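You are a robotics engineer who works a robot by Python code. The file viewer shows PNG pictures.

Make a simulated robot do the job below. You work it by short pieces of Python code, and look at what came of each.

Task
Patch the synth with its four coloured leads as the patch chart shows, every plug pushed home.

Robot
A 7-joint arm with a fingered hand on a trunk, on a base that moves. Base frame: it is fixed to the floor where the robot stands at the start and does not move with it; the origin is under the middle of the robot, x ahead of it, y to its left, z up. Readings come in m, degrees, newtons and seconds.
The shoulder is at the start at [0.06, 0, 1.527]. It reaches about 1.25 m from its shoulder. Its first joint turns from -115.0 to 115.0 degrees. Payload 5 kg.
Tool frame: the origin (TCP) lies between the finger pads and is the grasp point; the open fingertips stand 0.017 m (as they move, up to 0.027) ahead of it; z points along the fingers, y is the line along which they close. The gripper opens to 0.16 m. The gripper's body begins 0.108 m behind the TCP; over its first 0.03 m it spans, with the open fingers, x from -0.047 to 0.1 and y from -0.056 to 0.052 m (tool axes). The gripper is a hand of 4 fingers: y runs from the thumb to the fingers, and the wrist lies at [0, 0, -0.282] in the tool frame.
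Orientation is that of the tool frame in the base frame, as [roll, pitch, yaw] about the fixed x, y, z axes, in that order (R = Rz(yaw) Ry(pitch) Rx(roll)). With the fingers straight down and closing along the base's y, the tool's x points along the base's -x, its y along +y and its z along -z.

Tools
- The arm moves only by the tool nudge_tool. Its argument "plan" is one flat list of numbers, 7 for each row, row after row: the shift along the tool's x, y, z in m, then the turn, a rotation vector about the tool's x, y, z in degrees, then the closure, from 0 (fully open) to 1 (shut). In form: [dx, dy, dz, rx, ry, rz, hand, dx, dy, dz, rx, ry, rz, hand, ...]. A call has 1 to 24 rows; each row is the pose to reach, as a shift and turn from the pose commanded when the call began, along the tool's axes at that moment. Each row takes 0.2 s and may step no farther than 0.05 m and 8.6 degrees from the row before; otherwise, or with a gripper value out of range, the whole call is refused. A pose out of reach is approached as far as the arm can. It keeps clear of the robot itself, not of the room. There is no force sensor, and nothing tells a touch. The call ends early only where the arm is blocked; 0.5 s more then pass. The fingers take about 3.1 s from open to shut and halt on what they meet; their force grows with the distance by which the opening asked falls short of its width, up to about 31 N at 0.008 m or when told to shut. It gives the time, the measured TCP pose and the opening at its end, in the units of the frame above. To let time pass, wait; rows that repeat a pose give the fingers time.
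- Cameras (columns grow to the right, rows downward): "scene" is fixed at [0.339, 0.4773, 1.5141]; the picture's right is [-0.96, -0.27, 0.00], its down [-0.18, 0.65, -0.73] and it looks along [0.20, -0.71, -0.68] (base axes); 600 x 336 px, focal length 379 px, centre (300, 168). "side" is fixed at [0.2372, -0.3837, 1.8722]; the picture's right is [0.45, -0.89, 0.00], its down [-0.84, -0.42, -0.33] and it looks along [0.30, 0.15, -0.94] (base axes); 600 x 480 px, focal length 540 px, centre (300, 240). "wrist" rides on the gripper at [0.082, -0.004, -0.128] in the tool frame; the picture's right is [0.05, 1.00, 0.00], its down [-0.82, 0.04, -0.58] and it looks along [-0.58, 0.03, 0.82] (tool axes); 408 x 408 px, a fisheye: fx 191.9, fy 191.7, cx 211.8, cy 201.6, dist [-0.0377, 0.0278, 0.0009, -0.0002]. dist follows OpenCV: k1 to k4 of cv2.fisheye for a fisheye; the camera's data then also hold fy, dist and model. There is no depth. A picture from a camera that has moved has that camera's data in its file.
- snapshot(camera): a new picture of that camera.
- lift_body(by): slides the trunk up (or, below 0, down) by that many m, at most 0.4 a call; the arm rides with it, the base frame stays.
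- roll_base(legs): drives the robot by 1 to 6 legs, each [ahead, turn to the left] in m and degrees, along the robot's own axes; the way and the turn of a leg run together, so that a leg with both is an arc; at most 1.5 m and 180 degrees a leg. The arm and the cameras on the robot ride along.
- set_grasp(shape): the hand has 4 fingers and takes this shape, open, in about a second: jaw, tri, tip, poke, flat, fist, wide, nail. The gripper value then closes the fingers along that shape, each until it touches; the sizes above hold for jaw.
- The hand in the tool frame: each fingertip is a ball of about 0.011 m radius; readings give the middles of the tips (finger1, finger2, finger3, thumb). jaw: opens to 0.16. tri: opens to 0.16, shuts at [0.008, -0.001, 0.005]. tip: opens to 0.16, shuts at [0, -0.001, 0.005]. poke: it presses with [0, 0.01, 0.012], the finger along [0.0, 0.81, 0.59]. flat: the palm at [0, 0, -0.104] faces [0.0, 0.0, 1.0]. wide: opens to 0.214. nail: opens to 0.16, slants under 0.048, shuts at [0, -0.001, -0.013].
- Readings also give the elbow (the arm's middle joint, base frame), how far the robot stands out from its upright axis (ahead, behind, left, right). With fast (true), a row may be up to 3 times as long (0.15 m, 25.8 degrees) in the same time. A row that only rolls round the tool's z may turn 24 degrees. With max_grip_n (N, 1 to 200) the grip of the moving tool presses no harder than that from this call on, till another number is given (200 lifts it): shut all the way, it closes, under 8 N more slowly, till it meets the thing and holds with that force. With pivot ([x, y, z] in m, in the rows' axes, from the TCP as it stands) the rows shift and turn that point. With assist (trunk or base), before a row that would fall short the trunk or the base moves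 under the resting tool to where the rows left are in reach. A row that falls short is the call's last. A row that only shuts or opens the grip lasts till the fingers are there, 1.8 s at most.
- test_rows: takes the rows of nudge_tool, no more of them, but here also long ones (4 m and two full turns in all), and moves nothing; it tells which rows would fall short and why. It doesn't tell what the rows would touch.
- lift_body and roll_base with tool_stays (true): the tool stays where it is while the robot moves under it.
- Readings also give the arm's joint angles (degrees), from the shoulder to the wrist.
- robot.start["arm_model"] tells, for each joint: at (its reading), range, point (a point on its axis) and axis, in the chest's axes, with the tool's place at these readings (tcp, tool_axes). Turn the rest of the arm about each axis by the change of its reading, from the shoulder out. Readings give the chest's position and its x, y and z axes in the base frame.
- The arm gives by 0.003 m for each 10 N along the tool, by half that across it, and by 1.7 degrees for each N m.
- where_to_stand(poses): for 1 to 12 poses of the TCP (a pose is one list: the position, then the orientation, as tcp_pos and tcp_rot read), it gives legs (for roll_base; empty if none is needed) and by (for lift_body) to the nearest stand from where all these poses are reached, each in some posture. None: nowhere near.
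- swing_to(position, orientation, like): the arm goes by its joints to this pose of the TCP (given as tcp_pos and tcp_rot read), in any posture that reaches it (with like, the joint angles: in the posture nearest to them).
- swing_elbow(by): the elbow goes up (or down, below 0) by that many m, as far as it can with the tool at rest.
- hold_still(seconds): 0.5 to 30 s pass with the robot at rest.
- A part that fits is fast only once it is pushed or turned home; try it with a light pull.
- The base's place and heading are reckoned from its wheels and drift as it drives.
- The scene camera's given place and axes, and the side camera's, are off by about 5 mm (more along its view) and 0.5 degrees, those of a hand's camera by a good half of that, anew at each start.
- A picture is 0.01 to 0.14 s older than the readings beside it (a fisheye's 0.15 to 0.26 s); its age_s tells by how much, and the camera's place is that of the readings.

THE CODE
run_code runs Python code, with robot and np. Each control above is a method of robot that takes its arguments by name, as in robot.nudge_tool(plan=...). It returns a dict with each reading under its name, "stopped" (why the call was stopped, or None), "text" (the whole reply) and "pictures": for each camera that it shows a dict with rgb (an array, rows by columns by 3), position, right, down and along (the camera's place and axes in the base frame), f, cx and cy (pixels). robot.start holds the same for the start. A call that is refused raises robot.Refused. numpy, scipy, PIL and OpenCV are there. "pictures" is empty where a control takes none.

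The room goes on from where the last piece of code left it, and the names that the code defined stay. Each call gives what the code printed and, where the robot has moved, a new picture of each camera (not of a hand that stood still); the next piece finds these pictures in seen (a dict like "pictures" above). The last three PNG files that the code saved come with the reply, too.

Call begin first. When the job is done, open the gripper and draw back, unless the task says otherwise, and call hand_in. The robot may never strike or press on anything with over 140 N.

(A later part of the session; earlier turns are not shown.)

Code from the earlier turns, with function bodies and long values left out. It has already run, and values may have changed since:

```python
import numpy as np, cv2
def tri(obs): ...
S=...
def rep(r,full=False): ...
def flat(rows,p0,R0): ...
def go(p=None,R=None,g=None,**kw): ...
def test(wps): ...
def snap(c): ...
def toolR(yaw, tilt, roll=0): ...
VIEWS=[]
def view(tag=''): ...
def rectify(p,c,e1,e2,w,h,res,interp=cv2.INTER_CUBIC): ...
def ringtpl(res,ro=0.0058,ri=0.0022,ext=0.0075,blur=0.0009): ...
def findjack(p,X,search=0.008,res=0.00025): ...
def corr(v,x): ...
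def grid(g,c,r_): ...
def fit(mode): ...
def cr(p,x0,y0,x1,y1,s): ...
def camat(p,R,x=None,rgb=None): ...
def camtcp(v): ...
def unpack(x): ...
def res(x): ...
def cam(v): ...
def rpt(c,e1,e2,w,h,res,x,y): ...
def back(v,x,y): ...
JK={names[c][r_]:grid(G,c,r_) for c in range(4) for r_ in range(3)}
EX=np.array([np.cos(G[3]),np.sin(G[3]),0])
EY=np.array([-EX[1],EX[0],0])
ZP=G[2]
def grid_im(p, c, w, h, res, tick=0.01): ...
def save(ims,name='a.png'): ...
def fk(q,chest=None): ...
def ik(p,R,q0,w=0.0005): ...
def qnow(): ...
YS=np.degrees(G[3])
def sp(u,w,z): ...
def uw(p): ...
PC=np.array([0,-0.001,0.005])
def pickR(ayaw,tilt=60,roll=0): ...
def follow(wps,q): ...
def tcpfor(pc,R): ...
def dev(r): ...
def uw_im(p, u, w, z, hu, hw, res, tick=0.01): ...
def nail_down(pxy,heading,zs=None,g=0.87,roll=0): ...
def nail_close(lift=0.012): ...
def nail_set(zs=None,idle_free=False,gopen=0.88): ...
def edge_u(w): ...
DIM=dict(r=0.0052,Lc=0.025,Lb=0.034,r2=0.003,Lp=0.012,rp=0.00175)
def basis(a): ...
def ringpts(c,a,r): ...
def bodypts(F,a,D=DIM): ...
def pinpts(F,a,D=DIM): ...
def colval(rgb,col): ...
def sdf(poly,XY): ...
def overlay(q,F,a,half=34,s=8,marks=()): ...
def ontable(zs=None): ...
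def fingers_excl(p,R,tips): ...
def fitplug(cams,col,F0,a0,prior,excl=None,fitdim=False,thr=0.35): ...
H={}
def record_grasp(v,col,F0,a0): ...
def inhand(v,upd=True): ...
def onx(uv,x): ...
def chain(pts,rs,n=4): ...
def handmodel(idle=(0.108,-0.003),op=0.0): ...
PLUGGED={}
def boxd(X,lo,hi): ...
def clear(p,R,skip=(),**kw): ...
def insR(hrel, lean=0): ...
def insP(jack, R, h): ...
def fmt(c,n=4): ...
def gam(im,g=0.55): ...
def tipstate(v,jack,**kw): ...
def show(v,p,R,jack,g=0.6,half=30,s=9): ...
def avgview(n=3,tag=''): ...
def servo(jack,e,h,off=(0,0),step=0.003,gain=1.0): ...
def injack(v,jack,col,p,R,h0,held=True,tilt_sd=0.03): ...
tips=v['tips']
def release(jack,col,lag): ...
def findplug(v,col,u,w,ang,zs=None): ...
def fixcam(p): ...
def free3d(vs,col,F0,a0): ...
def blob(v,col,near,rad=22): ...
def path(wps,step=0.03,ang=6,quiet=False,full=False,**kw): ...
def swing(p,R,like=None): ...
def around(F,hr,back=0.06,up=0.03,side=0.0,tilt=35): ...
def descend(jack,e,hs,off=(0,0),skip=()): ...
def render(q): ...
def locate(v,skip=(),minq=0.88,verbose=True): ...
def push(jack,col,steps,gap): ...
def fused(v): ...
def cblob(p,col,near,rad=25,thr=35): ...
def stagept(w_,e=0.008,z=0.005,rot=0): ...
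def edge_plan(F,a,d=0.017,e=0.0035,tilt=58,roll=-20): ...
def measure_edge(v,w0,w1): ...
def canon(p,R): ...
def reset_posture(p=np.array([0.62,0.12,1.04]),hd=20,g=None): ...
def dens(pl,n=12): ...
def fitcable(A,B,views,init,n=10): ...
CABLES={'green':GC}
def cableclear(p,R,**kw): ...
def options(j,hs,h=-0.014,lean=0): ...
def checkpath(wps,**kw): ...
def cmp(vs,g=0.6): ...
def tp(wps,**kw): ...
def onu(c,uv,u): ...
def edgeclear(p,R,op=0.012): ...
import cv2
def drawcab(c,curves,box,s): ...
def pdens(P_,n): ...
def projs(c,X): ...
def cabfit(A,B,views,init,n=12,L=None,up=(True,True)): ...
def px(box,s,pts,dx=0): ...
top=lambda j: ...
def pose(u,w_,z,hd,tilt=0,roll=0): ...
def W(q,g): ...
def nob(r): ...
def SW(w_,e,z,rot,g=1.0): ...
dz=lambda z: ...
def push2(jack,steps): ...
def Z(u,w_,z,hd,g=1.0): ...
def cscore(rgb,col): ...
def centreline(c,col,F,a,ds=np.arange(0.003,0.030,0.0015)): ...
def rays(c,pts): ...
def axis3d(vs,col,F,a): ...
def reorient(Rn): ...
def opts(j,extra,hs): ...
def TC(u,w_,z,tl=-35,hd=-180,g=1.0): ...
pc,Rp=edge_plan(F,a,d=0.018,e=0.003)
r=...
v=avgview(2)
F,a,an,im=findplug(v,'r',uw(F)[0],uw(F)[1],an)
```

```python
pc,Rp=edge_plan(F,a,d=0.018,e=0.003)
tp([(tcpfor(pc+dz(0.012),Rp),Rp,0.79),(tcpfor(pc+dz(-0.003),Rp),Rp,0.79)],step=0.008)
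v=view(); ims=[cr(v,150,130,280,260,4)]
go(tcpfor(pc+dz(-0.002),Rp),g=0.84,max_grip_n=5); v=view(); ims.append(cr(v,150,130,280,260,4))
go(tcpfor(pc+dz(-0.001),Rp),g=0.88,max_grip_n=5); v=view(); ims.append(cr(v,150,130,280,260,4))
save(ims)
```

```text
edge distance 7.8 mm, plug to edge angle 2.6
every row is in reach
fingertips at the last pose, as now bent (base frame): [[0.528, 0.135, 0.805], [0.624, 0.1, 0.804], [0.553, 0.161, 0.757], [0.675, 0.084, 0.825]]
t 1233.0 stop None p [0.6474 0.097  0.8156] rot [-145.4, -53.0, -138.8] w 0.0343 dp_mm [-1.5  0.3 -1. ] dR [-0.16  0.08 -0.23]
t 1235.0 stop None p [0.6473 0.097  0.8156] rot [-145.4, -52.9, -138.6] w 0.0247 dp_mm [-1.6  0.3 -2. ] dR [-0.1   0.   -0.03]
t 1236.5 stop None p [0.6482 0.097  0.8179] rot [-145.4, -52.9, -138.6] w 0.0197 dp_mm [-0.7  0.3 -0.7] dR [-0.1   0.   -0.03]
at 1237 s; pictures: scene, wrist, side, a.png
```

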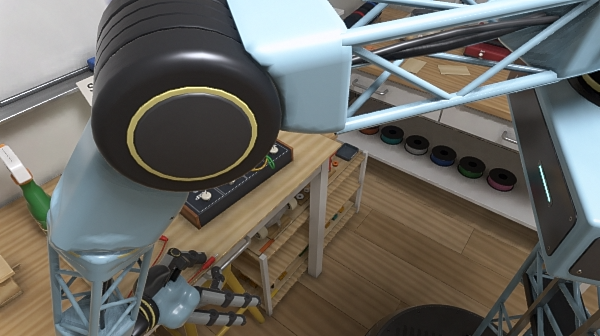

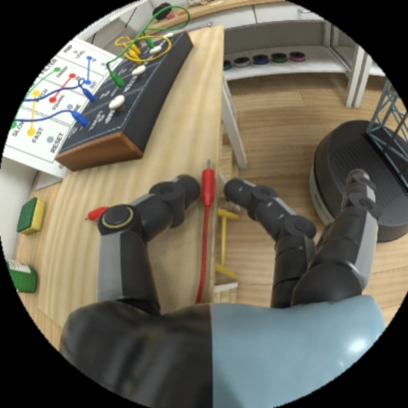

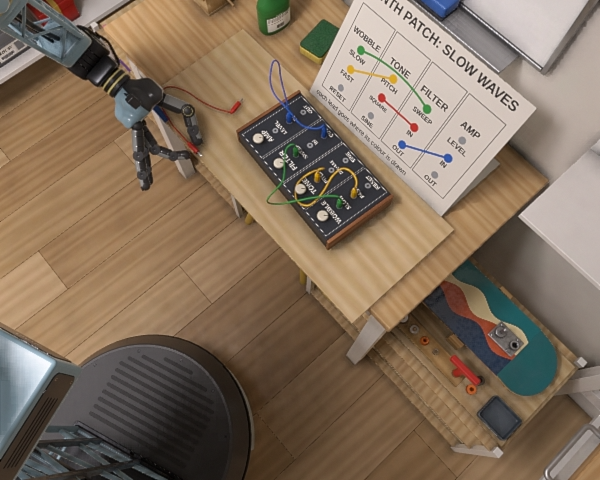

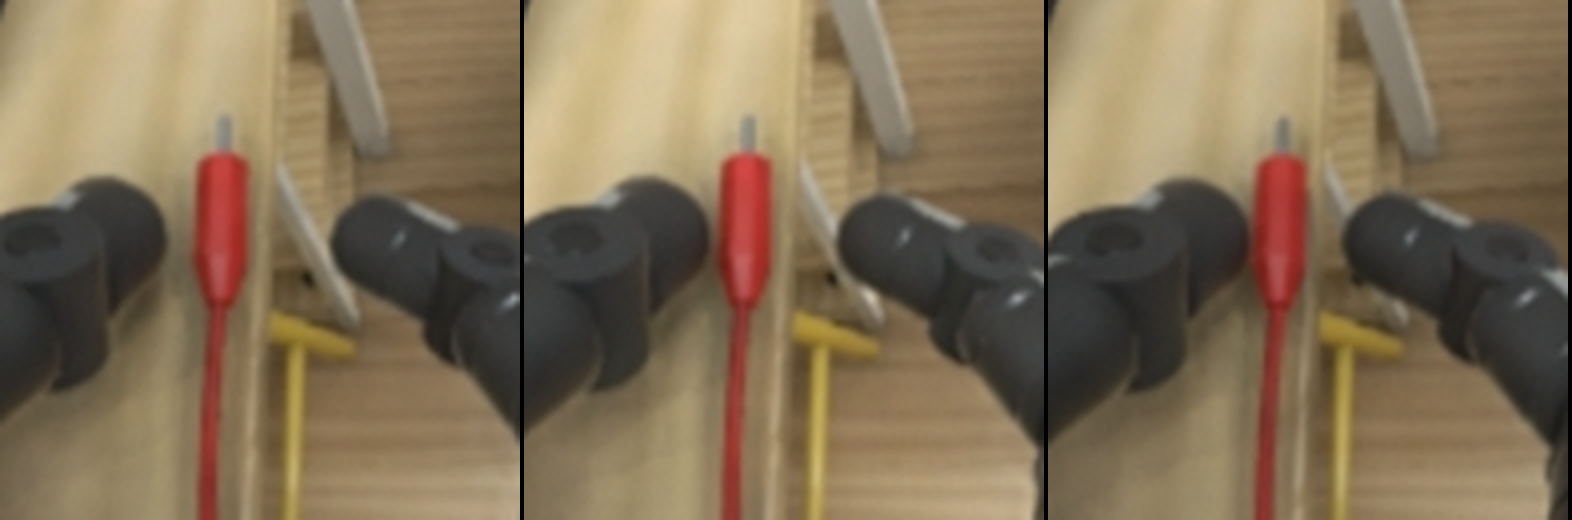

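```python
go(g=0.915,max_grip_n=5); v=view(); ims=[cr(v,150,130,280,260,4)]
go(g=1.0,max_grip_n=5); robot.hold_still(seconds=0.8); v=avgview(3); ims.append(cr(v,150,130,280,260,4))
print(S['last']['gripper_width'])
im=record_grasp(v,'r',F,a); ims.append(im[:520,:520])
save(ims)
```

```text
t 1238.1 stop None p [0.6482 0.097  0.8179] rot [-145.4, -52.9, -138.6] w 0.0153 dp_mm [-0.7  0.3 -0.7] dR [-0.1   0.   -0.03]
t 1239.0 stop None p [0.6482 0.097  0.8179] rot [-145.4, -52.9, -138.6] w 0.0152 dp_mm [-0.7  0.3 -0.7] dR [-0.1   0.   -0.03]
0.0152
in tool F [ 0.0091 -0.0012  0.0183] a [ 0.5251 -0.0134  0.8509] d 0.01609069948130934 off [-0.0007 -0.0001  0.0004] bias 0.39562736338968696
at 1240 s; pictures: scene, wrist, side, a.png
```

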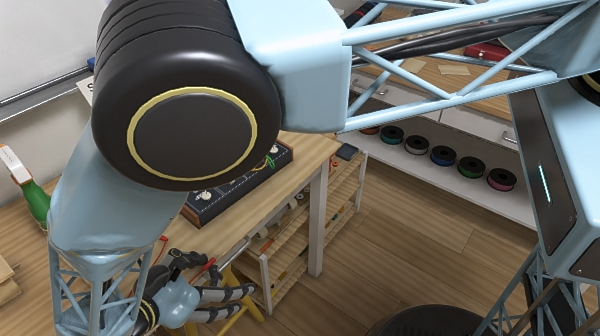

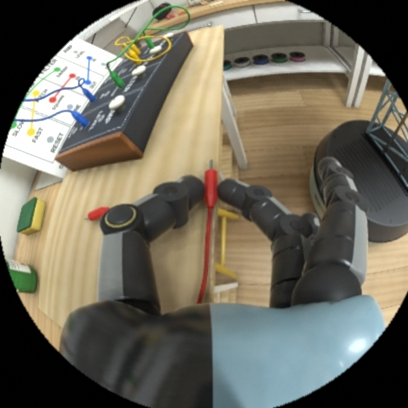

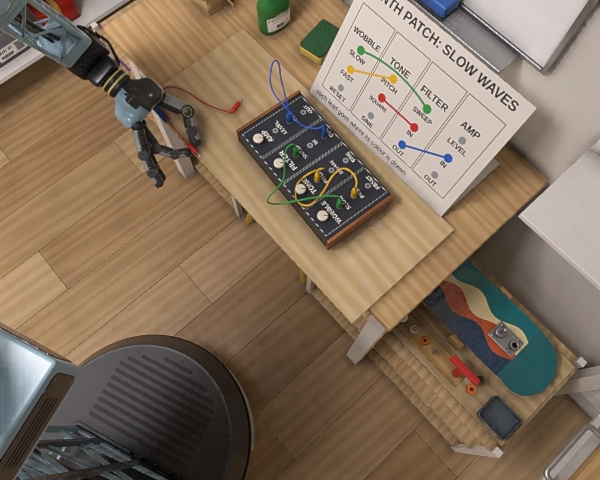

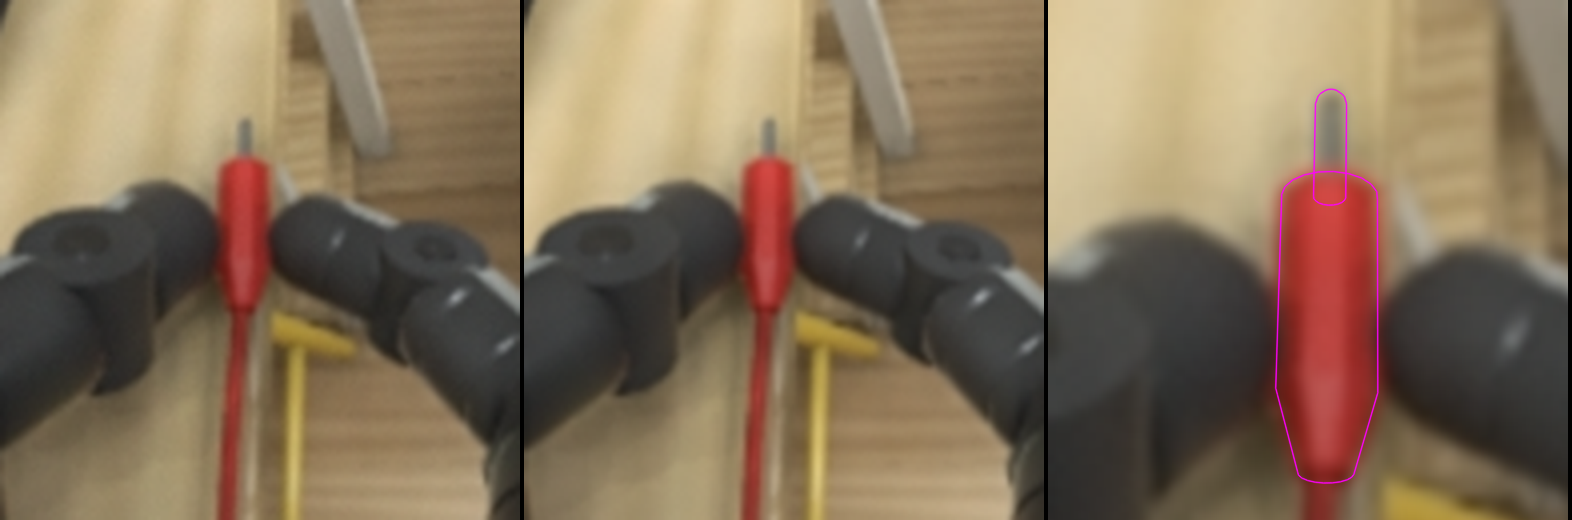

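```python
r=robot.hold_still(seconds=0.5)
print(r['text'])
p_,R_=fused(v)[:2]
print(v['tips'])
T=np.array(r['fingertips']) if not isinstance(r['fingertips'],dict) else np.array(list(r['fingertips'].values()))
print(T, PC, DIM)
```

```text
t: 1240.9
tcp_pos: [0.6482, 0.097, 0.8179]
tcp_rot: [-145.4, -52.9, -138.6]
gripper_width: 0.0146
shape: tip
fingertips: [[0.0305, 0.1004, 0.002], [0.0003, 0.0127, 0.0052], [-0.0302, 0.1002, 0.0013], [-0.0002, -0.0187, 0.0029]]
joint angles: [-33.1, 86.7, -6.8, 72.3, -39.3, 70.6, -88.1]
elbow: [0.4797, 0.2698, 1.3702]
trunk travel left (down, up): [-0.739, 0.251]
robot x, y, heading: [-0.0044, 0.0011, 0.0]
stands out: [0.743, 0.31, 0.401, 0.35]
chest position: [0.0006, 0.0013, 1.3847]
chest axes: [[1.0, 0.0, -0.0001], [0.0, 1.0, -0.0002], [0.0001, 0.0002, 1.0]]
[[ 0.0305  0.1004  0.002 ]
 [ 0.0004  0.0142  0.0052]
 [-0.0302  0.1002  0.0013]
 [-0.0002 -0.0187  0.0029]]
[[ 0.0305  0.1004  0.002 ]
 [ 0.0003  0.0127  0.0052]
 [-0.0302  0.1002  0.0013]
 [-0.0002 -0.0187  0.0029]] [ 0.    -0.001  0.005] {'r': 0.0052, 'Lc': 0.023, 'Lb': 0.032, 'r2': 0.0028, 'Lp': 0.014, 'rp': 0.00175}
at 1241 s; pictures: scene, wrist, side
```

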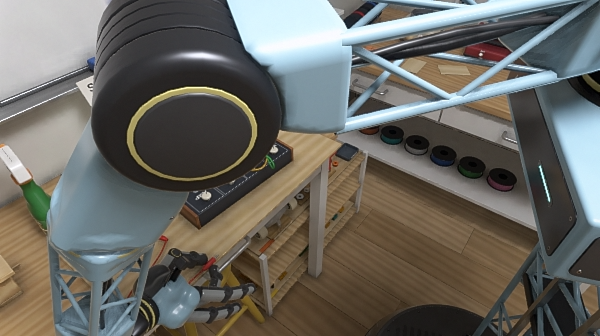

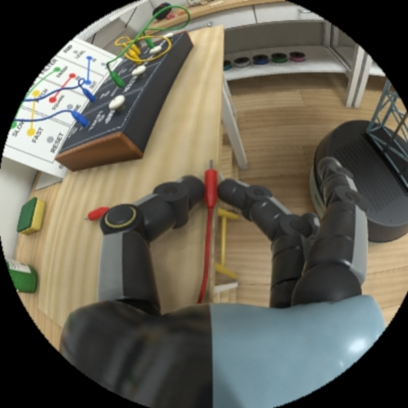

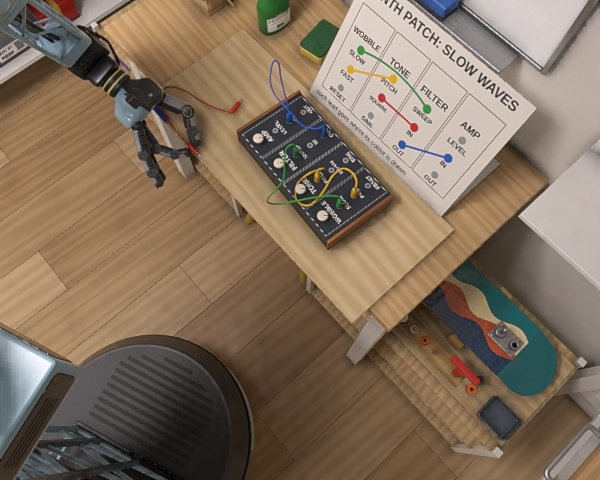

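```python
ims=[]
for s in (0.001,0.002,0.005):
    go(S['p']+dz(s),step=0.001); robot.hold_still(seconds=0.5); v=avgview(2); print(v['tips'][[1,3]]); ims.append(inhand(v,False)[:520,:520])
save(ims)
```

```text
t 1241.3 stop None p [0.6493 0.0973 0.8194] rot [-145.4, -52.9, -138.6] w 0.0143 dp_mm [ 0.4  0.6 -0.2] dR [-0.1   0.   -0.03]
[[ 0.0003  0.0127  0.0052]
 [-0.0002 -0.0187  0.0029]]
inhand dF mm [ 0.02 -0.46  0.04] a [ 0.5249 -0.0302  0.8506] bias 0.38
t 1243.0 stop None p [0.649  0.0976 0.8214] rot [-145.4, -52.9, -138.6] w 0.0143 dp_mm [ 0.1  0.9 -0.2] dR [-0.1   0.   -0.03]
[[ 0.0003  0.0127  0.0052]
 [-0.0002 -0.0187  0.0029]]
inhand dF mm [ 0.06 -0.47  0.09] a [ 0.5249 -0.0302  0.8506] bias 0.35
t 1245.3 stop None p [0.6489 0.0969 0.8259] rot [-145.4, -52.9, -138.6] w 0.0143 dp_mm [ 0.   0.2 -0.7] dR [-0.1   0.   -0.03]
[[ 0.0003  0.0127  0.0052]
 [-0.0002 -0.0187  0.0029]]
inhand dF mm [0.17 0.37 0.27] a [0.5252 0.0004 0.851 ] bias 0.35
at 1246 s; pictures: scene, wrist, side, a.png
```

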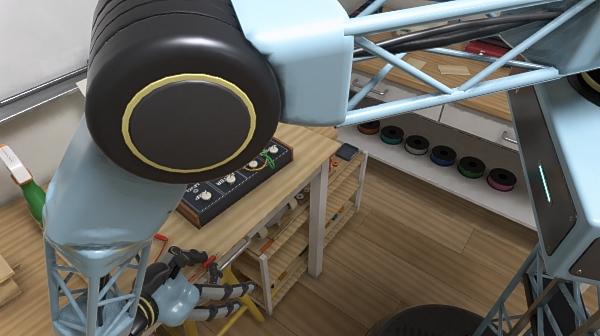

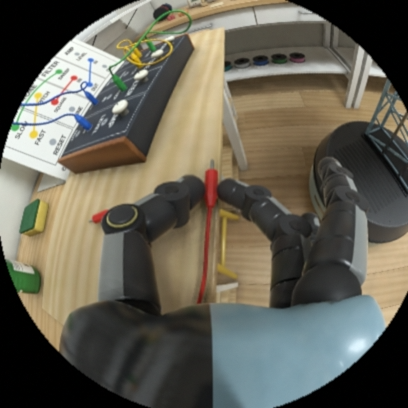

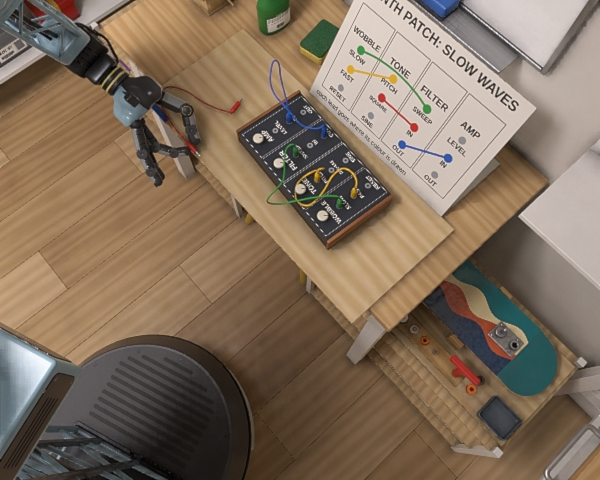

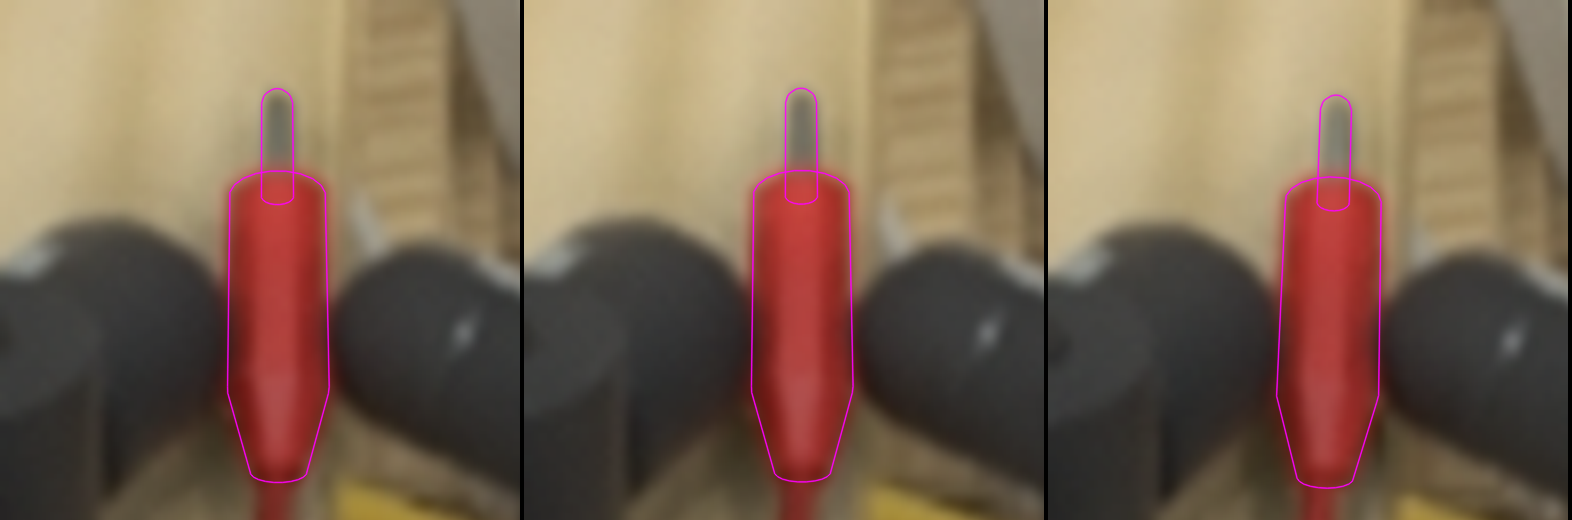

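```python
inhand(v,True)
R1=pickR(-115,40,0)
wps=[(S['p']+dz(0.04),S['R'],1.0),(tcpfor(sp(0.575,0.385,0.95),R1),R1,1.0),(tcpfor(sp(0.60,0.39,1.04),insR(80)),insR(80),1.0)]
tp(wps)
v=avgview(2); im=inhand(v,False); save([im])
print(S['last']['joint angles'],S['last']['elbow'])
```

```text
inhand dF mm [0.17 0.37 0.27] a [0.5252 0.0004 0.851 ] bias 0.35
every row is in reach
fingertips at the last pose, as now bent (base frame): [[0.613, 0.123, 1.027], [0.699, 0.093, 1.04], [0.643, 0.164, 1.058], [0.723, 0.075, 1.041]]
t 1250.9 stop None p [0.7075 0.0843 1.0452] rot [-179.7, 31.6, -126.2] w 0.0123 dp_mm [-0.7  0.7  0.9] dR [-0.2  -0.14 -0.17]
inhand dF mm [0.12 0.08 0.19] a [ 0.5244 -0.0575  0.8495] bias 0.02
[35.1, 52.9, 38.7, 118.1, -28.2, 2.5, -128.8] [0.4188, -0.2175, 1.6574]
at 1251 s; pictures: scene, wrist, side, a.png
```

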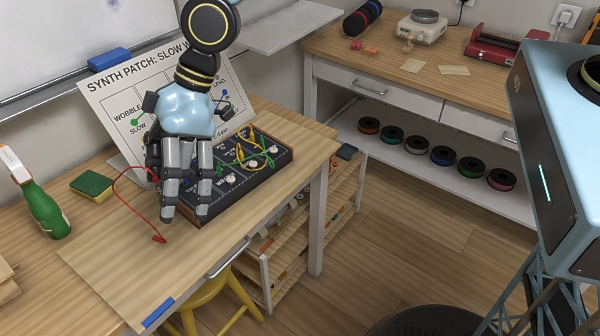

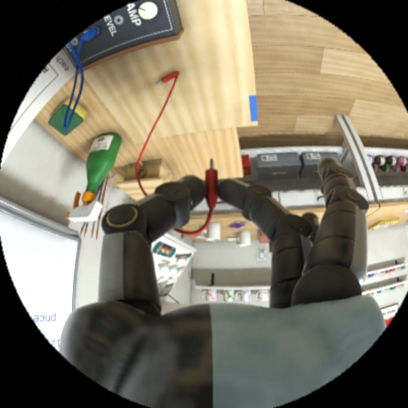

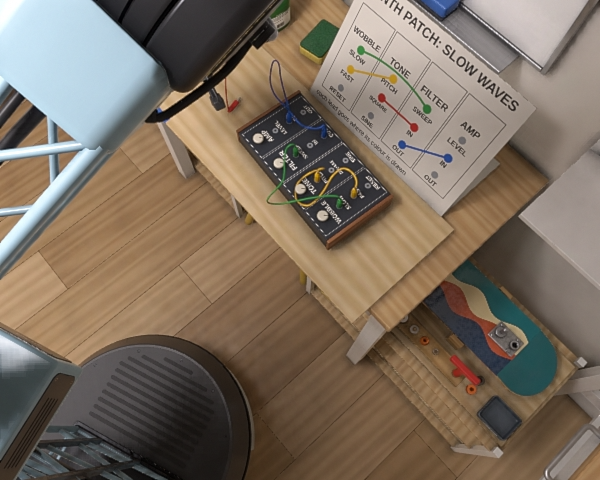

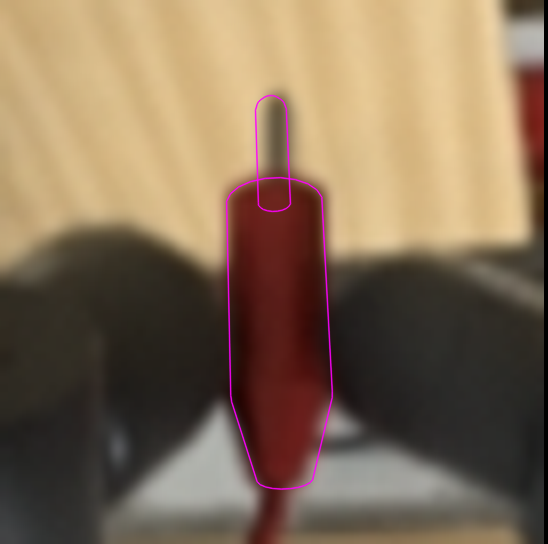

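```python
def edist():
    e=np.array(S['last']['elbow']); print('elbow',e,'scene %.2f side %.2f'%(np.linalg.norm(e-[0.339,0.477,1.514]),np.linalg.norm(e-[0.237,-0.384,1.872])),S['last']['joint angles'])
tp([(tcpfor(sp(0.59,0.385,1.08),insR(62)),insR(62),1.0)]); edist()
tp([(tcpfor(sp(0.575,0.385,1.13),insR(45)),insR(45),1.0)]); edist()
v=avgview(2); im=inhand(v,False); save([im])
```

```text
every row is in reach
fingertips at the last pose, as now bent (base frame): [[0.618, 0.151, 1.067], [0.69, 0.097, 1.08], [0.659, 0.181, 1.098], [0.707, 0.071, 1.082]]
t 1255.4 stop None p [0.6976 0.085  1.0845] rot [179.9, 31.3, -144.4] w 0.0126 dp_mm [1.  0.7 0.2] dR [-0.13  0.37 -0.16]
elbow [ 0.4005 -0.1298  1.7317] scene 0.65 side 0.33 [24.3, 41.7, 28.4, 125.1, -15.3, -7.7, -116.5]
every row is in reach
fingertips at the last pose, as now bent (base frame): [[0.627, 0.178, 1.117], [0.681, 0.106, 1.13], [0.676, 0.195, 1.148], [0.69, 0.076, 1.132]]
t 1256.7 stop None p [0.6831 0.0931 1.134 ] rot [-179.8, 31.8, -160.9] w 0.0126 dp_mm [ 0.   1.3 -0.3] dR [-0.1  -0.16  0.19]
elbow [ 0.3536 -0.0418  1.7873] scene 0.59 side 0.37 [10.4, 31.4, 18.0, 130.0, 4.2, -10.9, -110.9]
inhand dF mm [ 0.73 -0.67  1.19] a [ 0.5248 -0.0347  0.8505] bias -0.23
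at 1257 s; pictures: scene, wrist, side, a.png
```

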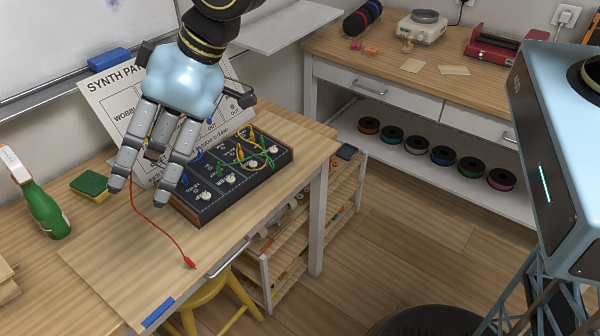

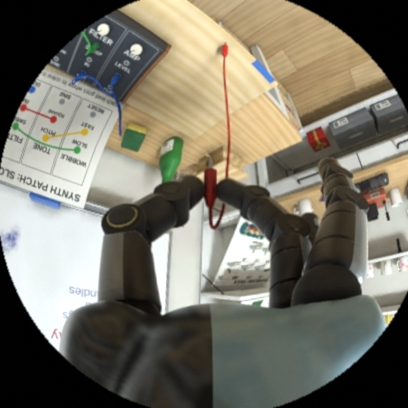

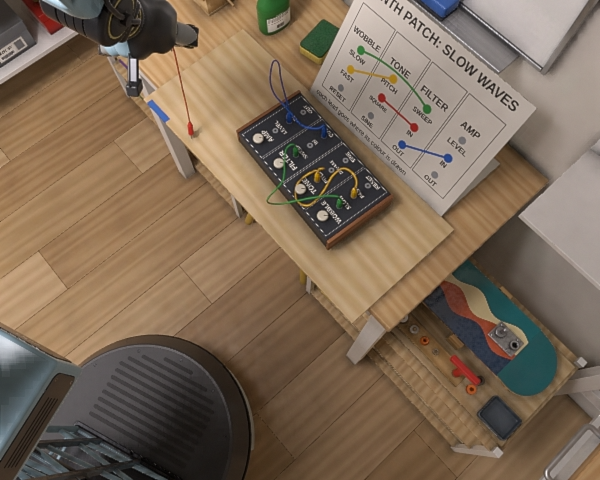

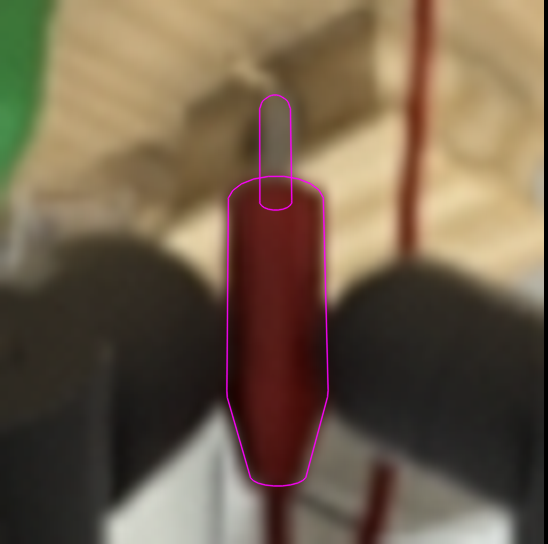

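```python
X,res=tri([(cam(seen['scene']) if False else fixcam(seen['scene'],'scene') if False else seen['scene'],(189,262)),(seen['side'],(191,130))])
print(uw(X),res)
print({k:uw(v_) for k,v_ in JK.items()})
```

```text
[0.5646 0.398  0.8347] [0.3919096876564556, 0.3705521897105256]
{'SLOW': array([0.7039, 0.0515, 0.8556]), 'FAST': array([0.7416, 0.0515, 0.8556]), 'RESET': array([0.7793, 0.0515, 0.8556]), 'PITCH': array([0.7039, 0.125 , 0.8556]), 'SQUARE': array([0.7416, 0.125 , 0.8556]), 'SINE': array([0.7793, 0.125 , 0.8556]), 'SWEEP': array([0.7039, 0.1985, 0.8556]), 'FIN': array([0.7416, 0.1985, 0.8556]), 'FOUT': array([0.7793, 0.1985, 0.8556]), 'LEVEL': array([0.7039, 0.272 , 0.8556]), 'AIN': array([0.7416, 0.272 , 0.8556]), 'AOUT': array([0.7793, 0.272 , 0.8556])}
at 1257 s; pictures: none, as the robot has not moved
```

```python
print(PLUGGED)
for h in (-45,-35,-25,-17,-10,0,10,20,30):
    R_=insR(h); p_=insP('FIN',R_,-0.015)
    print(h,fmt([x for x in clear(p_,R_,skip=('FIN',)) if x[0] not in('thumb-synth','f2-synth')]),'|',fmt(cableclear(p_,R_)))
v=view(); save([cr(seen['side'],220,40,420,260,4)])
```

```text
{'SWEEP': 'g', 'SLOW': 'g', 'FOUT': 'b', 'AIN': 'b', 'PITCH': 'y', 'FAST': 'y'}
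-45 thumb-SWEEP -6 f1-synth -6 f2-FOUT 11 f1-AIN 16 | f1~blue -12 thumb~green -3 f2~blue 2 palm~blue 21
-35 f1-synth -6 thumb-SWEEP -0 f1-AIN 10 f2-AIN 12 | f2~blue -6 f1~blue -5 thumb~green 4 f3~blue 29
-25 f1-synth -6 thumb-SWEEP 5 f1-AIN 10 f2-AIN 10 | f2~blue -12 f1~blue 6 thumb~green 9 f3~blue 20
-17 f1-synth -6 thumb-SWEEP 10 f2-AIN 11 f1-AIN 13 | f2~blue -8 f3~blue 9 thumb~green 13 f1~blue 15
-10 f1-synth -6 thumb-SWEEP 13 f2-AIN 14 f1-AIN 19 | f2~blue -2 f3~blue -2 thumb~green 17 f1~blue 22
0 f1-synth -6 f3-AIN 16 thumb-PITCH 17 thumb-SWEEP 18 | f3~blue -11 f2~blue 5 palm~green 22 thumb~green 22
10 f1-synth -6 f1-knob3 8 f3-AIN 15 thumb-PITCH 17 | f3~blue -7 f2~blue 10 cam~green 13 palm~green 20
20 f1-synth -6 f1-knob3 -5 f2-SWEEP 16 thumb-FOUT 17 | cam~green -7 f3~blue 6 f2~blue 16 f2~green 19
30 f1-knob3 -12 f1-synth -6 f2-SWEEP 10 thumb-FOUT 14 | cam~green -12 f2~green 12 f3~blue 20 f2~blue 20
at 1258 s; pictures: scene, wrist, side, a.png
```

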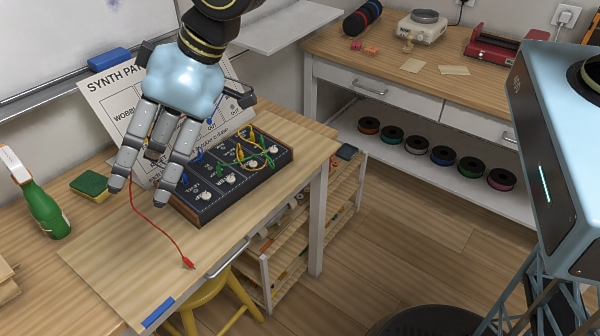

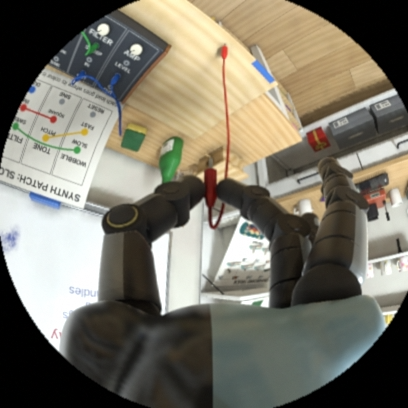

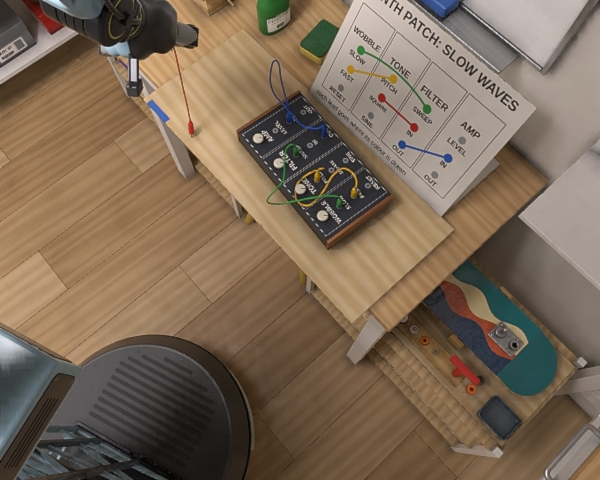

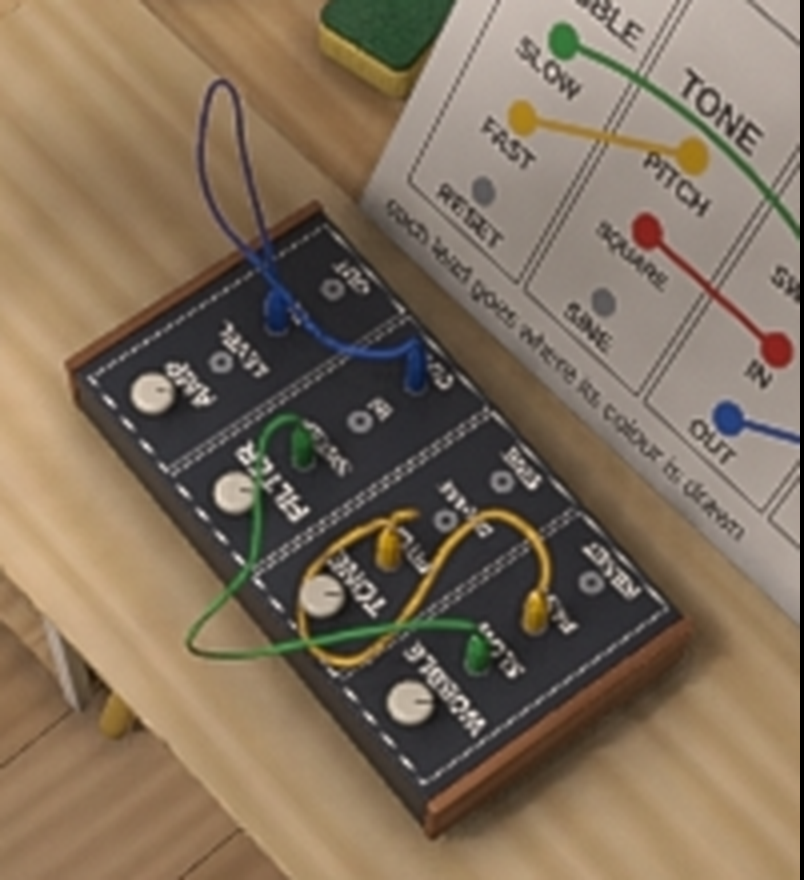

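```python
print(tips)
for nm in ('vA','vB','vC','va','vb','vc','v15','vl','v1','v2','v3','v0'):
    try: print(nm, globals()[nm]['tips'].round(4).tolist())
    except Exception as e: print(nm,'-')
print(len(VIEWS))
for i,vv_ in enumerate(VIEWS):
    try:
        p_,R_=fused(vv_)[:2]; t_=vv_['tips']; X=p_+R_@t_[0]; pcz=(p_+R_@PC)[2]
        if ZP<pcz<ZP+0.022 and t_[1][1]<0.02 and uw(p_)[0]>0.69: print(i,'pinch',uw(p_+R_@PC),'f1 tool',t_[0],'f1 uw',uw(X),'f1 h %.1f'%((X[2]-ZP)*1000))
    except Exception as e: pass
```

```text
[[ 0.0291  0.1226 -0.014 ]
 [-0.0003  0.0171  0.0063]
 [-0.0305  0.1252 -0.0151]
 [ 0.0007 -0.0206  0.0036]]
vA [[0.0303, 0.1237, -0.0131], [0.0002, 0.0231, 0.0065], [-0.0301, 0.1247, -0.0154], [-0.0002, -0.0234, 0.0055]]
vB [[0.0303, 0.1237, -0.0131], [0.0005, 0.0556, 0.0066], [-0.0301, 0.1247, -0.0154], [0.0, -0.0567, 0.0031]]
vC [[0.0303, 0.1237, -0.0131], [0.0001, 0.0897, 0.0058], [-0.0301, 0.1247, -0.0154], [0.0001, -0.0932, 0.0047]]
va [[0.03, 0.1252, -0.0144], [0.0, 0.0204, -0.0115], [-0.0295, 0.1252, -0.0147], [-0.0002, -0.0232, -0.0145]]
vb [[0.029, 0.0995, 0.0018], [0.0001, 0.011, -0.0123], [-0.0301, 0.0998, 0.0023], [0.0, -0.0164, -0.0135]]
vc [[0.029, 0.0995, 0.0018], [0.0002, 0.0098, -0.0111], [-0.0301, 0.0998, 0.0023], [0.0003, -0.0177, -0.0132]]
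v15 [[0.0297, 0.1224, -0.0123], [-0.0001, 0.0249, 0.0061], [-0.0301, 0.1206, -0.0124], [-0.0003, -0.0304, 0.0037]]
vl [[0.0298, 0.1227, -0.0127], [-0.0002, 0.0212, 0.0069], [-0.0294, 0.1259, -0.0143], [0.0001, -0.0236, 0.0043]]
v1 [[0.0299, 0.1255, -0.0144], [0.0004, 0.0218, 0.0064], [-0.0301, 0.1244, -0.0135], [0.0004, -0.0236, 0.004]]
v2 [[0.0301, 0.1246, -0.0158], [0.0, 0.0264, -0.0121], [-0.0301, 0.1246, -0.0154], [0.0005, -0.0289, -0.0144]]
v3 [[0.0298, 0.1049, 0.0003], [-0.0003, 0.0134, 0.0061], [-0.0302, 0.1007, 0.0027], [-0.0003, -0.0165, 0.0049]]
v0 [[0.0302, 0.1248, -0.0148], [-0.0001, 0.0195, 0.0057], [-0.0305, 0.1237, -0.015], [-0.0002, -0.0222, 0.0033]]
335
47 pinch [0.7699 0.4491 0.8661] f1 tool [ 0.0295  0.1241 -0.0144] f1 uw [0.7066 0.561  0.8856] f1 h 30.0
75 pinch [0.703  0.1959 0.8756] f1 tool [0.0296 0.1    0.0019] f1 uw [0.623  0.264  0.8686] f1 h 13.0
76 pinch [0.7024 0.196  0.8747] f1 tool [0.0296 0.1    0.0019] f1 uw [0.6225 0.2641 0.8677] f1 h 12.1
77 pinch [0.7025 0.1947 0.8709] f1 tool [0.0296 0.1    0.0019] f1 uw [0.6225 0.2628 0.864 ] f1 h 8.4
81 pinch [0.7048 0.198  0.8755] f1 tool [0.0304 0.094  0.0047] f1 uw [0.6286 0.2606 0.8605] f1 h 4.9
82 pinch [0.7041 0.1978 0.8737] f1 tool [0.0304 0.094  0.0047] f1 uw [0.6279 0.2604 0.8587] f1 h 3.1
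83 pinch [0.7049 0.1973 0.872 ] f1 tool [0.0295 0.0949 0.0044] f1 uw [0.6287 0.261  0.8579] f1 h 2.3
84 pinch [0.7049 0.1973 0.8718] f1 tool [0.0295 0.0949 0.0044] f1 uw [0.6287 0.261  0.8576] f1 h 2.0
119 pinch [0.706  0.0486 0.8759] f1 tool [0.0302 0.0948 0.0039] f1 uw [0.614  0.0877 0.8667] f1 h 11.1
120 pinch [0.7064 0.0477 0.8736] f1 tool [0.0302 0.0948 0.0039] f1 uw [0.6143 0.0867 0.8645] f1 h 8.9
121 pinch [0.7068 0.0478 0.8709] f1 tool [0.0302 0.0948 0.0039] f1 uw [0.6147 0.0869 0.8617] f1 h 6.1
122 pinch [0.7067 0.0476 0.8706] f1 tool [0.0302 0.0948 0.0039] f1 uw [0.6146 0.0867 0.8614] f1 h 5.8
123 pinch [0.7066 0.0476 0.8706] f1 tool [0.0302 0.0948 0.0039] f1 uw [0.6145 0.0867 0.8613] f1 h 5.8
124 pinch [0.7055 0.0478 0.8702] f1 tool [0.0302 0.0948 0.0039] f1 uw [0.6135 0.0869 0.8608] f1 h 5.2
156 pinch [0.7788 0.1994 0.8773] f1 tool [0.03   0.1037 0.0006] f1 uw [0.8335 0.2935 0.8723] f1 h 16.7
157 pinch [0.7788 0.1983 0.8762] f1 tool [0.03   0.1037 0.0006] f1 uw [0.8334 0.2925 0.8713] f1 h 15.7
158 pinch [0.7794 0.1984 0.8722] f1 tool [0.03   0.1037 0.0006] f1 uw [0.8341 0.2926 0.8672] f1 h 11.6
159 pinch [0.7794 0.1984 0.8719] f1 tool [0.03   0.1037 0.0006] f1 uw [0.8341 0.2926 0.8669] f1 h 11.3
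160 pinch [0.7787 0.1992 0.8713] f1 tool [0.03   0.1037 0.0006] f1 uw [0.8334 0.2933 0.8663] f1 h 10.7
187 pinch [0.742  0.2724 0.877 ] f1 tool [0.0304 0.0945 0.0038] f1 uw [0.7332 0.3716 0.8652] f1 h 9.6
188 pinch [0.7416 0.2725 0.8734] f1 tool [0.0304 0.0945 0.0045] f1 uw [0.7333 0.3716 0.861 ] f1 h 5.4
189 pinch [0.7423 0.2718 0.8723] f1 tool [0.0304 0.0945 0.0045] f1 uw [0.7339 0.3709 0.8599] f1 h 4.3
190 pinch [0.7426 0.2708 0.8702] f1 tool [0.0304 0.0945 0.0045] f1 uw [0.7342 0.3699 0.8578] f1 h 2.2
191 pinch [0.7415 0.2714 0.8697] f1 tool [0.0304 0.0945 0.0045] f1 uw [0.7331 0.3705 0.8573] f1 h 1.7
248 pinch [0.7032 0.123  0.8748] f1 tool [0.0302 0.0952 0.0046] f1 uw [0.7026 0.2238 0.8728] f1 h 17.2
249 pinch [0.7023 0.1236 0.873 ] f1 tool [0.0302 0.0952 0.0046] f1 uw [0.7017 0.2244 0.8709] f1 h 15.4
250 pinch [0.703  0.1232 0.8699] f1 tool [0.0302 0.0952 0.0046] f1 uw [0.7024 0.224  0.868 ] f1 h 12.4
251 pinch [0.7027 0.1229 0.8706] f1 tool [0.0302 0.0952 0.0046] f1 uw [0.7022 0.2237 0.8686] f1 h 13.1
252 pinch [0.7026 0.1228 0.8704] f1 tool [0.0302 0.0952 0.0046] f1 uw [0.7021 0.2236 0.8685] f1 h 12.9
280 pinch [0.7405 0.0491 0.8748] f1 tool [0.0299 0.0954 0.0039] f1 uw [0.7494 0.1496 0.872 ] f1 h 16.4
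281 pinch [0.7406 0.0488 0.8733] f1 tool [0.0299 0.0954 0.0039] f1 uw [0.7496 0.1493 0.8704] f1 h 14.8
282 pinch [0.7413 0.049  0.8715] f1 tool [0.0299 0.0954 0.0039] f1 uw [0.7502 0.1495 0.8687] f1 h 13.1
283 pinch [0.7407 0.0486 0.8718] f1 tool [0.0299 0.0954 0.0039] f1 uw [0.7496 0.1491 0.869 ] f1 h 13.4
284 pinch [0.7417 0.0489 0.8711] f1 tool [0.0299 0.0954 0.0039] f1 uw [0.7506 0.1494 0.8682] f1 h 12.7
285 pinch [0.7417 0.0489 0.8711] f1 tool [0.0299 0.0954 0.0039] f1 uw [0.7506 0.1494 0.8682] f1 h 12.6
at 1258 s; pictures: none, as the robot has not moved
```

```python
for i in (75,83,122,159,190,240,243,246,248,250,252,276,278,280,283,285):
    p_,R_=fused(VIEWS[i])[:2]; dn=R_.T@np.array([0,0,-1.]); hd_=-R_[:,0]
    print(i,'pinch',uw(p_+R_@PC),'down in tool',dn,'heading %.0f'%np.degrees(np.arctan2(hd_@EY,hd_@EX)),VIEWS[i]['tips'][[0,1,3]].round(4).tolist())
save([np.hstack([VIEWS[i]['rgb'] for i in (248,252,280,285)])])
```

```text
75 pinch [0.703  0.1959 0.8756] down in tool [ 0.549  -0.0663  0.8332] heading 33 [[0.0296, 0.1, 0.0019], [-0.0006, 0.0135, 0.0068], [-0.0001, -0.016, 0.0038]]
83 pinch [0.7049 0.1973 0.872 ] down in tool [ 0.5012 -0.001   0.8653] heading 35 [[0.0295, 0.0949, 0.0044], [0.0006, 0.0128, 0.0059], [0.0002, -0.015, 0.0026]]
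122 pinch [0.7067 0.0476 0.8706] down in tool [ 0.5481 -0.0666  0.8337] heading 50 [[0.0302, 0.0948, 0.0039], [-0.0003, 0.015, 0.0058], [0.0003, -0.0135, 0.0038]]
159 pinch [0.7794 0.1984 0.8719] down in tool [ 0.5092 -0.0618  0.8584] heading -47 [[0.03, 0.1037, 0.0006], [-0.0002, 0.0129, 0.006], [0.0003, -0.0146, 0.0031]]
190 pinch [0.7426 0.2708 0.8702] down in tool [ 0.5485 -0.0401  0.8352] heading -12 [[0.0304, 0.0945, 0.0045], [-0.0001, 0.0134, 0.0063], [-0.0005, -0.0149, 0.0029]]
240 pinch [0.7046 0.1208 0.9449] down in tool [ 0.4816 -0.1278  0.867 ] heading -19 [[0.0303, 0.0993, 0.0023], [0.0011, 0.0132, 0.0051], [0.0004, -0.0164, 0.0038]]
243 pinch [0.7027 0.1231 0.889 ] down in tool [ 0.4823 -0.1282  0.8666] heading -19 [[0.0303, 0.0993, 0.0023], [0.0011, 0.0132, 0.0051], [0.0004, -0.0164, 0.0038]]
246 pinch [0.7036 0.1228 0.8818] down in tool [ 0.4817 -0.1283  0.8669] heading -19 [[0.0303, 0.0993, 0.0023], [0.0011, 0.0132, 0.0051], [0.0004, -0.0164, 0.0038]]
248 pinch [0.7032 0.123  0.8748] down in tool [ 0.4834 -0.1276  0.866 ] heading -19 [[0.0302, 0.0952, 0.0046], [0.0004, 0.0128, 0.005], [0.0005, -0.0151, 0.003]]
250 pinch [0.703  0.1232 0.8699] down in tool [ 0.4832 -0.1277  0.8662] heading -19 [[0.0302, 0.0952, 0.0046], [0.0004, 0.0128, 0.005], [-0.0004, -0.014, 0.0035]]
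252 pinch [0.7026 0.1228 0.8704] down in tool [ 0.4838 -0.1282  0.8657] heading -19 [[0.0302, 0.0952, 0.0046], [0.0004, 0.015, 0.0055], [-0.0004, -0.014, 0.0035]]
276 pinch [0.7406 0.0494 0.8867] down in tool [ 0.5256 -0.1248  0.8415] heading -24 [[0.0301, 0.0999, 0.0019], [0.0002, 0.0143, 0.0058], [-0.0004, -0.0167, 0.0034]]
278 pinch [0.7404 0.0498 0.8821] down in tool [ 0.5265 -0.1243  0.8411] heading -24 [[0.0301, 0.0999, 0.0019], [0.0002, 0.0143, 0.0058], [-0.0004, -0.0167, 0.0034]]
280 pinch [0.7405 0.0491 0.8748] down in tool [ 0.5269 -0.1245  0.8408] heading -24 [[0.0299, 0.0954, 0.0039], [0.0, 0.0132, 0.0064], [-0.0002, -0.0155, 0.0022]]
283 pinch [0.7407 0.0486 0.8718] down in tool [ 0.5279 -0.1249  0.8401] heading -24 [[0.0299, 0.0954, 0.0039], [0.0002, 0.0141, 0.0059], [-0.0002, -0.0155, 0.0022]]
285 pinch [0.7417 0.0489 0.8711] down in tool [ 0.5279 -0.1248  0.8401] heading -24 [[0.0299, 0.0954, 0.0039], [0.0002, 0.0141, 0.0059], [-0.0002, -0.0155, 0.0022]]
at 1258 s; pictures: a.png
```

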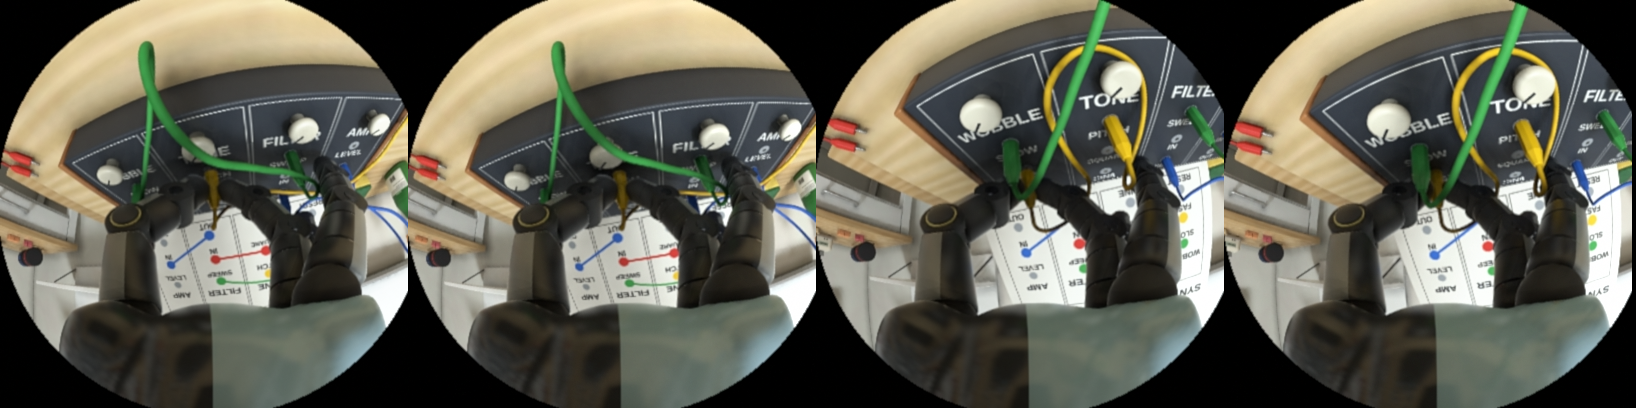

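```python
Hs={k:(x.copy() if hasattr(x,'copy') else x) for k,x in H.items()}
ims=[]
for i in (236,238,240,243,270,272,276):
    v_=VIEWS[i]; p_,R_=fused(v_)[:2]; dn=R_.T@np.array([0,0,-1.])
    a_=np.array([0.50,-0.06,0.86]); a_/=np.linalg.norm(a_); F_=PC+a_*0.017
    H.update(F=F_,a=a_,F0=F_,a0=a_,col='y'); print(i,uw(p_+R_@PC),dn)
    try: ims.append(cv2.resize(inhand(v_,False),(300,300)))
    except Exception as e: print(e)
H.update(Hs); print(H)
save(ims)
```

```text
236 [0.5418 0.3735 0.8172] [-0.7977  0.341   0.4973]
inhand dF mm [-0.03  0.44 -0.06] a [ 0.4982 -0.1328  0.8569] bias 0.69
238 [0.6006 0.3927 1.0353] [ 0.48   -0.1378  0.8664]
inhand dF mm [0.31 0.23 0.55] a [ 0.4985 -0.1246  0.8579] bias 0.16
240 [0.7046 0.1208 0.9449] [ 0.4816 -0.1278  0.867 ]
inhand dF mm [0.62 0.36 1.08] a [ 0.498  -0.1331  0.8569] bias -0.27
243 [0.7027 0.1231 0.889 ] [ 0.4823 -0.1282  0.8666]
inhand dF mm [-0.71  0.84 -1.23] a [0.5025 0.0108 0.8645] bias 1.62
270 [ 0.5623 -0.0006  0.9657] [ 0.5303 -0.0762  0.8444]
inhand dF mm [0.89 0.03 1.55] a [ 0.4982 -0.1286  0.8575] bias 0.44
272 [0.7412 0.051  0.8988] [ 0.5253 -0.1245  0.8418]
inhand dF mm [0.77 0.37 1.34] a [ 0.4993 -0.1127  0.8591] bias 0.15
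276 [0.7406 0.0494 0.8867] [ 0.5256 -0.1248  0.8415]
inhand dF mm [1.34 0.42 2.31] a [ 0.4997 -0.107   0.8596] bias 0.51
{'F': array([ 0.0093, -0.0008,  0.0186]), 'a': array([0.5252, 0.0004, 0.851 ]), 'col': 'r', 'F0': array([ 0.0091, -0.0012,  0.0183]), 'a0': array([ 0.5251, -0.0134,  0.8509])}
at 1258 s; pictures: none, as the robot has not moved
```

```python
def Rfor(a_,hrel):
    a_=np.array(a_,float); a_/=np.linalg.norm(a_)
    y=np.array([0,1.,0]); y=y-a_*(y@a_); y/=np.linalg.norm(y); B=np.stack([np.cross(y,a_),y,a_],1)
    return toolR(YS+hrel,0,0)@B.T
for a_,hh in (((0.525,-0.04,0.85),0.0215),((0.46,-0.125,0.879),0.0152)):
    print(a_,hh)
    for h in (-25,-17,-12,-5,0,5,10):
        R_=Rfor(a_,h); p_=tcpfor(JK['FIN']+dz(hh),R_)
        print('  ',h,fmt([x for x in clear(p_,R_,idle=(0.097,0.003),skip=('FIN',)) if x[0] not in('thumb-synth','f2-synth')]),'|',fmt(cableclear(p_,R_,idle=(0.097,0.003))))
for k,C in CABLES.items(): print(k,np.array([uw(c_) for c_ in C[::max(1,len(C)//14)]]).round(3).tolist())
```

```text
(0.525, -0.04, 0.85) 0.0215
   -25 f1-synth -1 f1-AIN 3 thumb-SWEEP 6 f2-AIN 16 | f2~blue -12 f1~blue 1 thumb~green 10 f3~blue 23
   -17 f1-synth -1 f1-AIN 7 thumb-SWEEP 10 f2-AIN 16 | f2~blue -10 f1~blue 9 f3~blue 12 thumb~green 14
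   -12 f1-synth -1 f1-AIN 10 thumb-SWEEP 13 f2-AIN 17 | f2~blue -6 f3~blue 3 f1~blue 14 thumb~green 17
   -5 f1-synth -1 f1-AIN 15 thumb-SWEEP 16 f3-AIN 18 | f3~blue -9 f2~blue -2 thumb~green 20 f1~blue 21
   0 f1-synth -1 f3-AIN 15 thumb-PITCH 19 thumb-SWEEP 19 | f3~blue -7 f2~blue 1 thumb~green 23 palm~green 24
   5 f1-synth -1 f3-AIN 12 f1-knob3 18 thumb-PITCH 19 | f3~blue -13 f2~blue 4 palm~green 22 cam~green 23
   10 f1-synth -1 f3-AIN 10 f1-knob3 12 thumb-PITCH 19 | f3~blue -12 f2~blue 7 cam~green 13 palm~green 23
(0.46, -0.125, 0.879) 0.0152
   -25 f1-AIN 1 f1-synth 3 thumb-SWEEP 7 f2-FOUT 17 | f2~blue -12 f1~blue -2 thumb~green 11 f3~blue 26
   -17 f1-synth 3 f1-AIN 5 thumb-SWEEP 12 thumb-PITCH 15 | f2~blue -11 f1~blue 7 thumb~green 15 f3~blue 17
   -12 f1-synth 3 f1-AIN 9 thumb-PITCH 12 thumb-SWEEP 14 | f2~blue -8 f3~blue 8 f1~blue 12 thumb~green 18
   -5 f1-synth 3 thumb-PITCH 11 f1-AIN 16 thumb-SWEEP 18 | f3~blue -4 f2~blue -2 f1~blue 20 palm~green 21
   0 f1-synth 3 thumb-PITCH 11 f3-AIN 14 thumb-SWEEP 20 | f3~blue -11 f2~blue 0 palm~green 21 thumb~green 24
   5 f1-synth 3 f3-AIN 11 thumb-PITCH 12 f1-knob3 21 | f3~blue -8 f2~blue 3 cam~green 16 palm~green 22
   10 f1-synth 3 f3-AIN 9 thumb-PITCH 14 f1-knob3 14 | f3~blue -11 cam~green 5 f2~blue 6 f2~green 24
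green [[0.704, 0.199, 0.888], [0.694, 0.2, 0.903], [0.676, 0.192, 0.906], [0.662, 0.176, 0.911], [0.649, 0.156, 0.922], [0.635, 0.139, 0.936], [0.617, 0.13, 0.948], [0.6, 0.127, 0.95], [0.589, 0.126, 0.941], [0.59, 0.123, 0.927], [0.603, 0.116, 0.916], [0.625, 0.105, 0.911], [0.649, 0.09, 0.912], [0.672, 0.073, 0.914], [0.694, 0.057, 0.909]]
blue [[0.779, 0.199, 0.888], [0.768, 0.199, 0.907], [0.752, 0.209, 0.91], [0.743, 0.226, 0.91], [0.738, 0.247, 0.916], [0.735, 0.271, 0.927], [0.732, 0.294, 0.94], [0.733, 0.313, 0.954], [0.742, 0.327, 0.967], [0.754, 0.339, 0.974], [0.766, 0.346, 0.973], [0.771, 0.343, 0.963], [0.767, 0.331, 0.945], [0.757, 0.313, 0.925], [0.747, 0.286, 0.903]]
at 1258 s; pictures: none, as the robot has not moved
```

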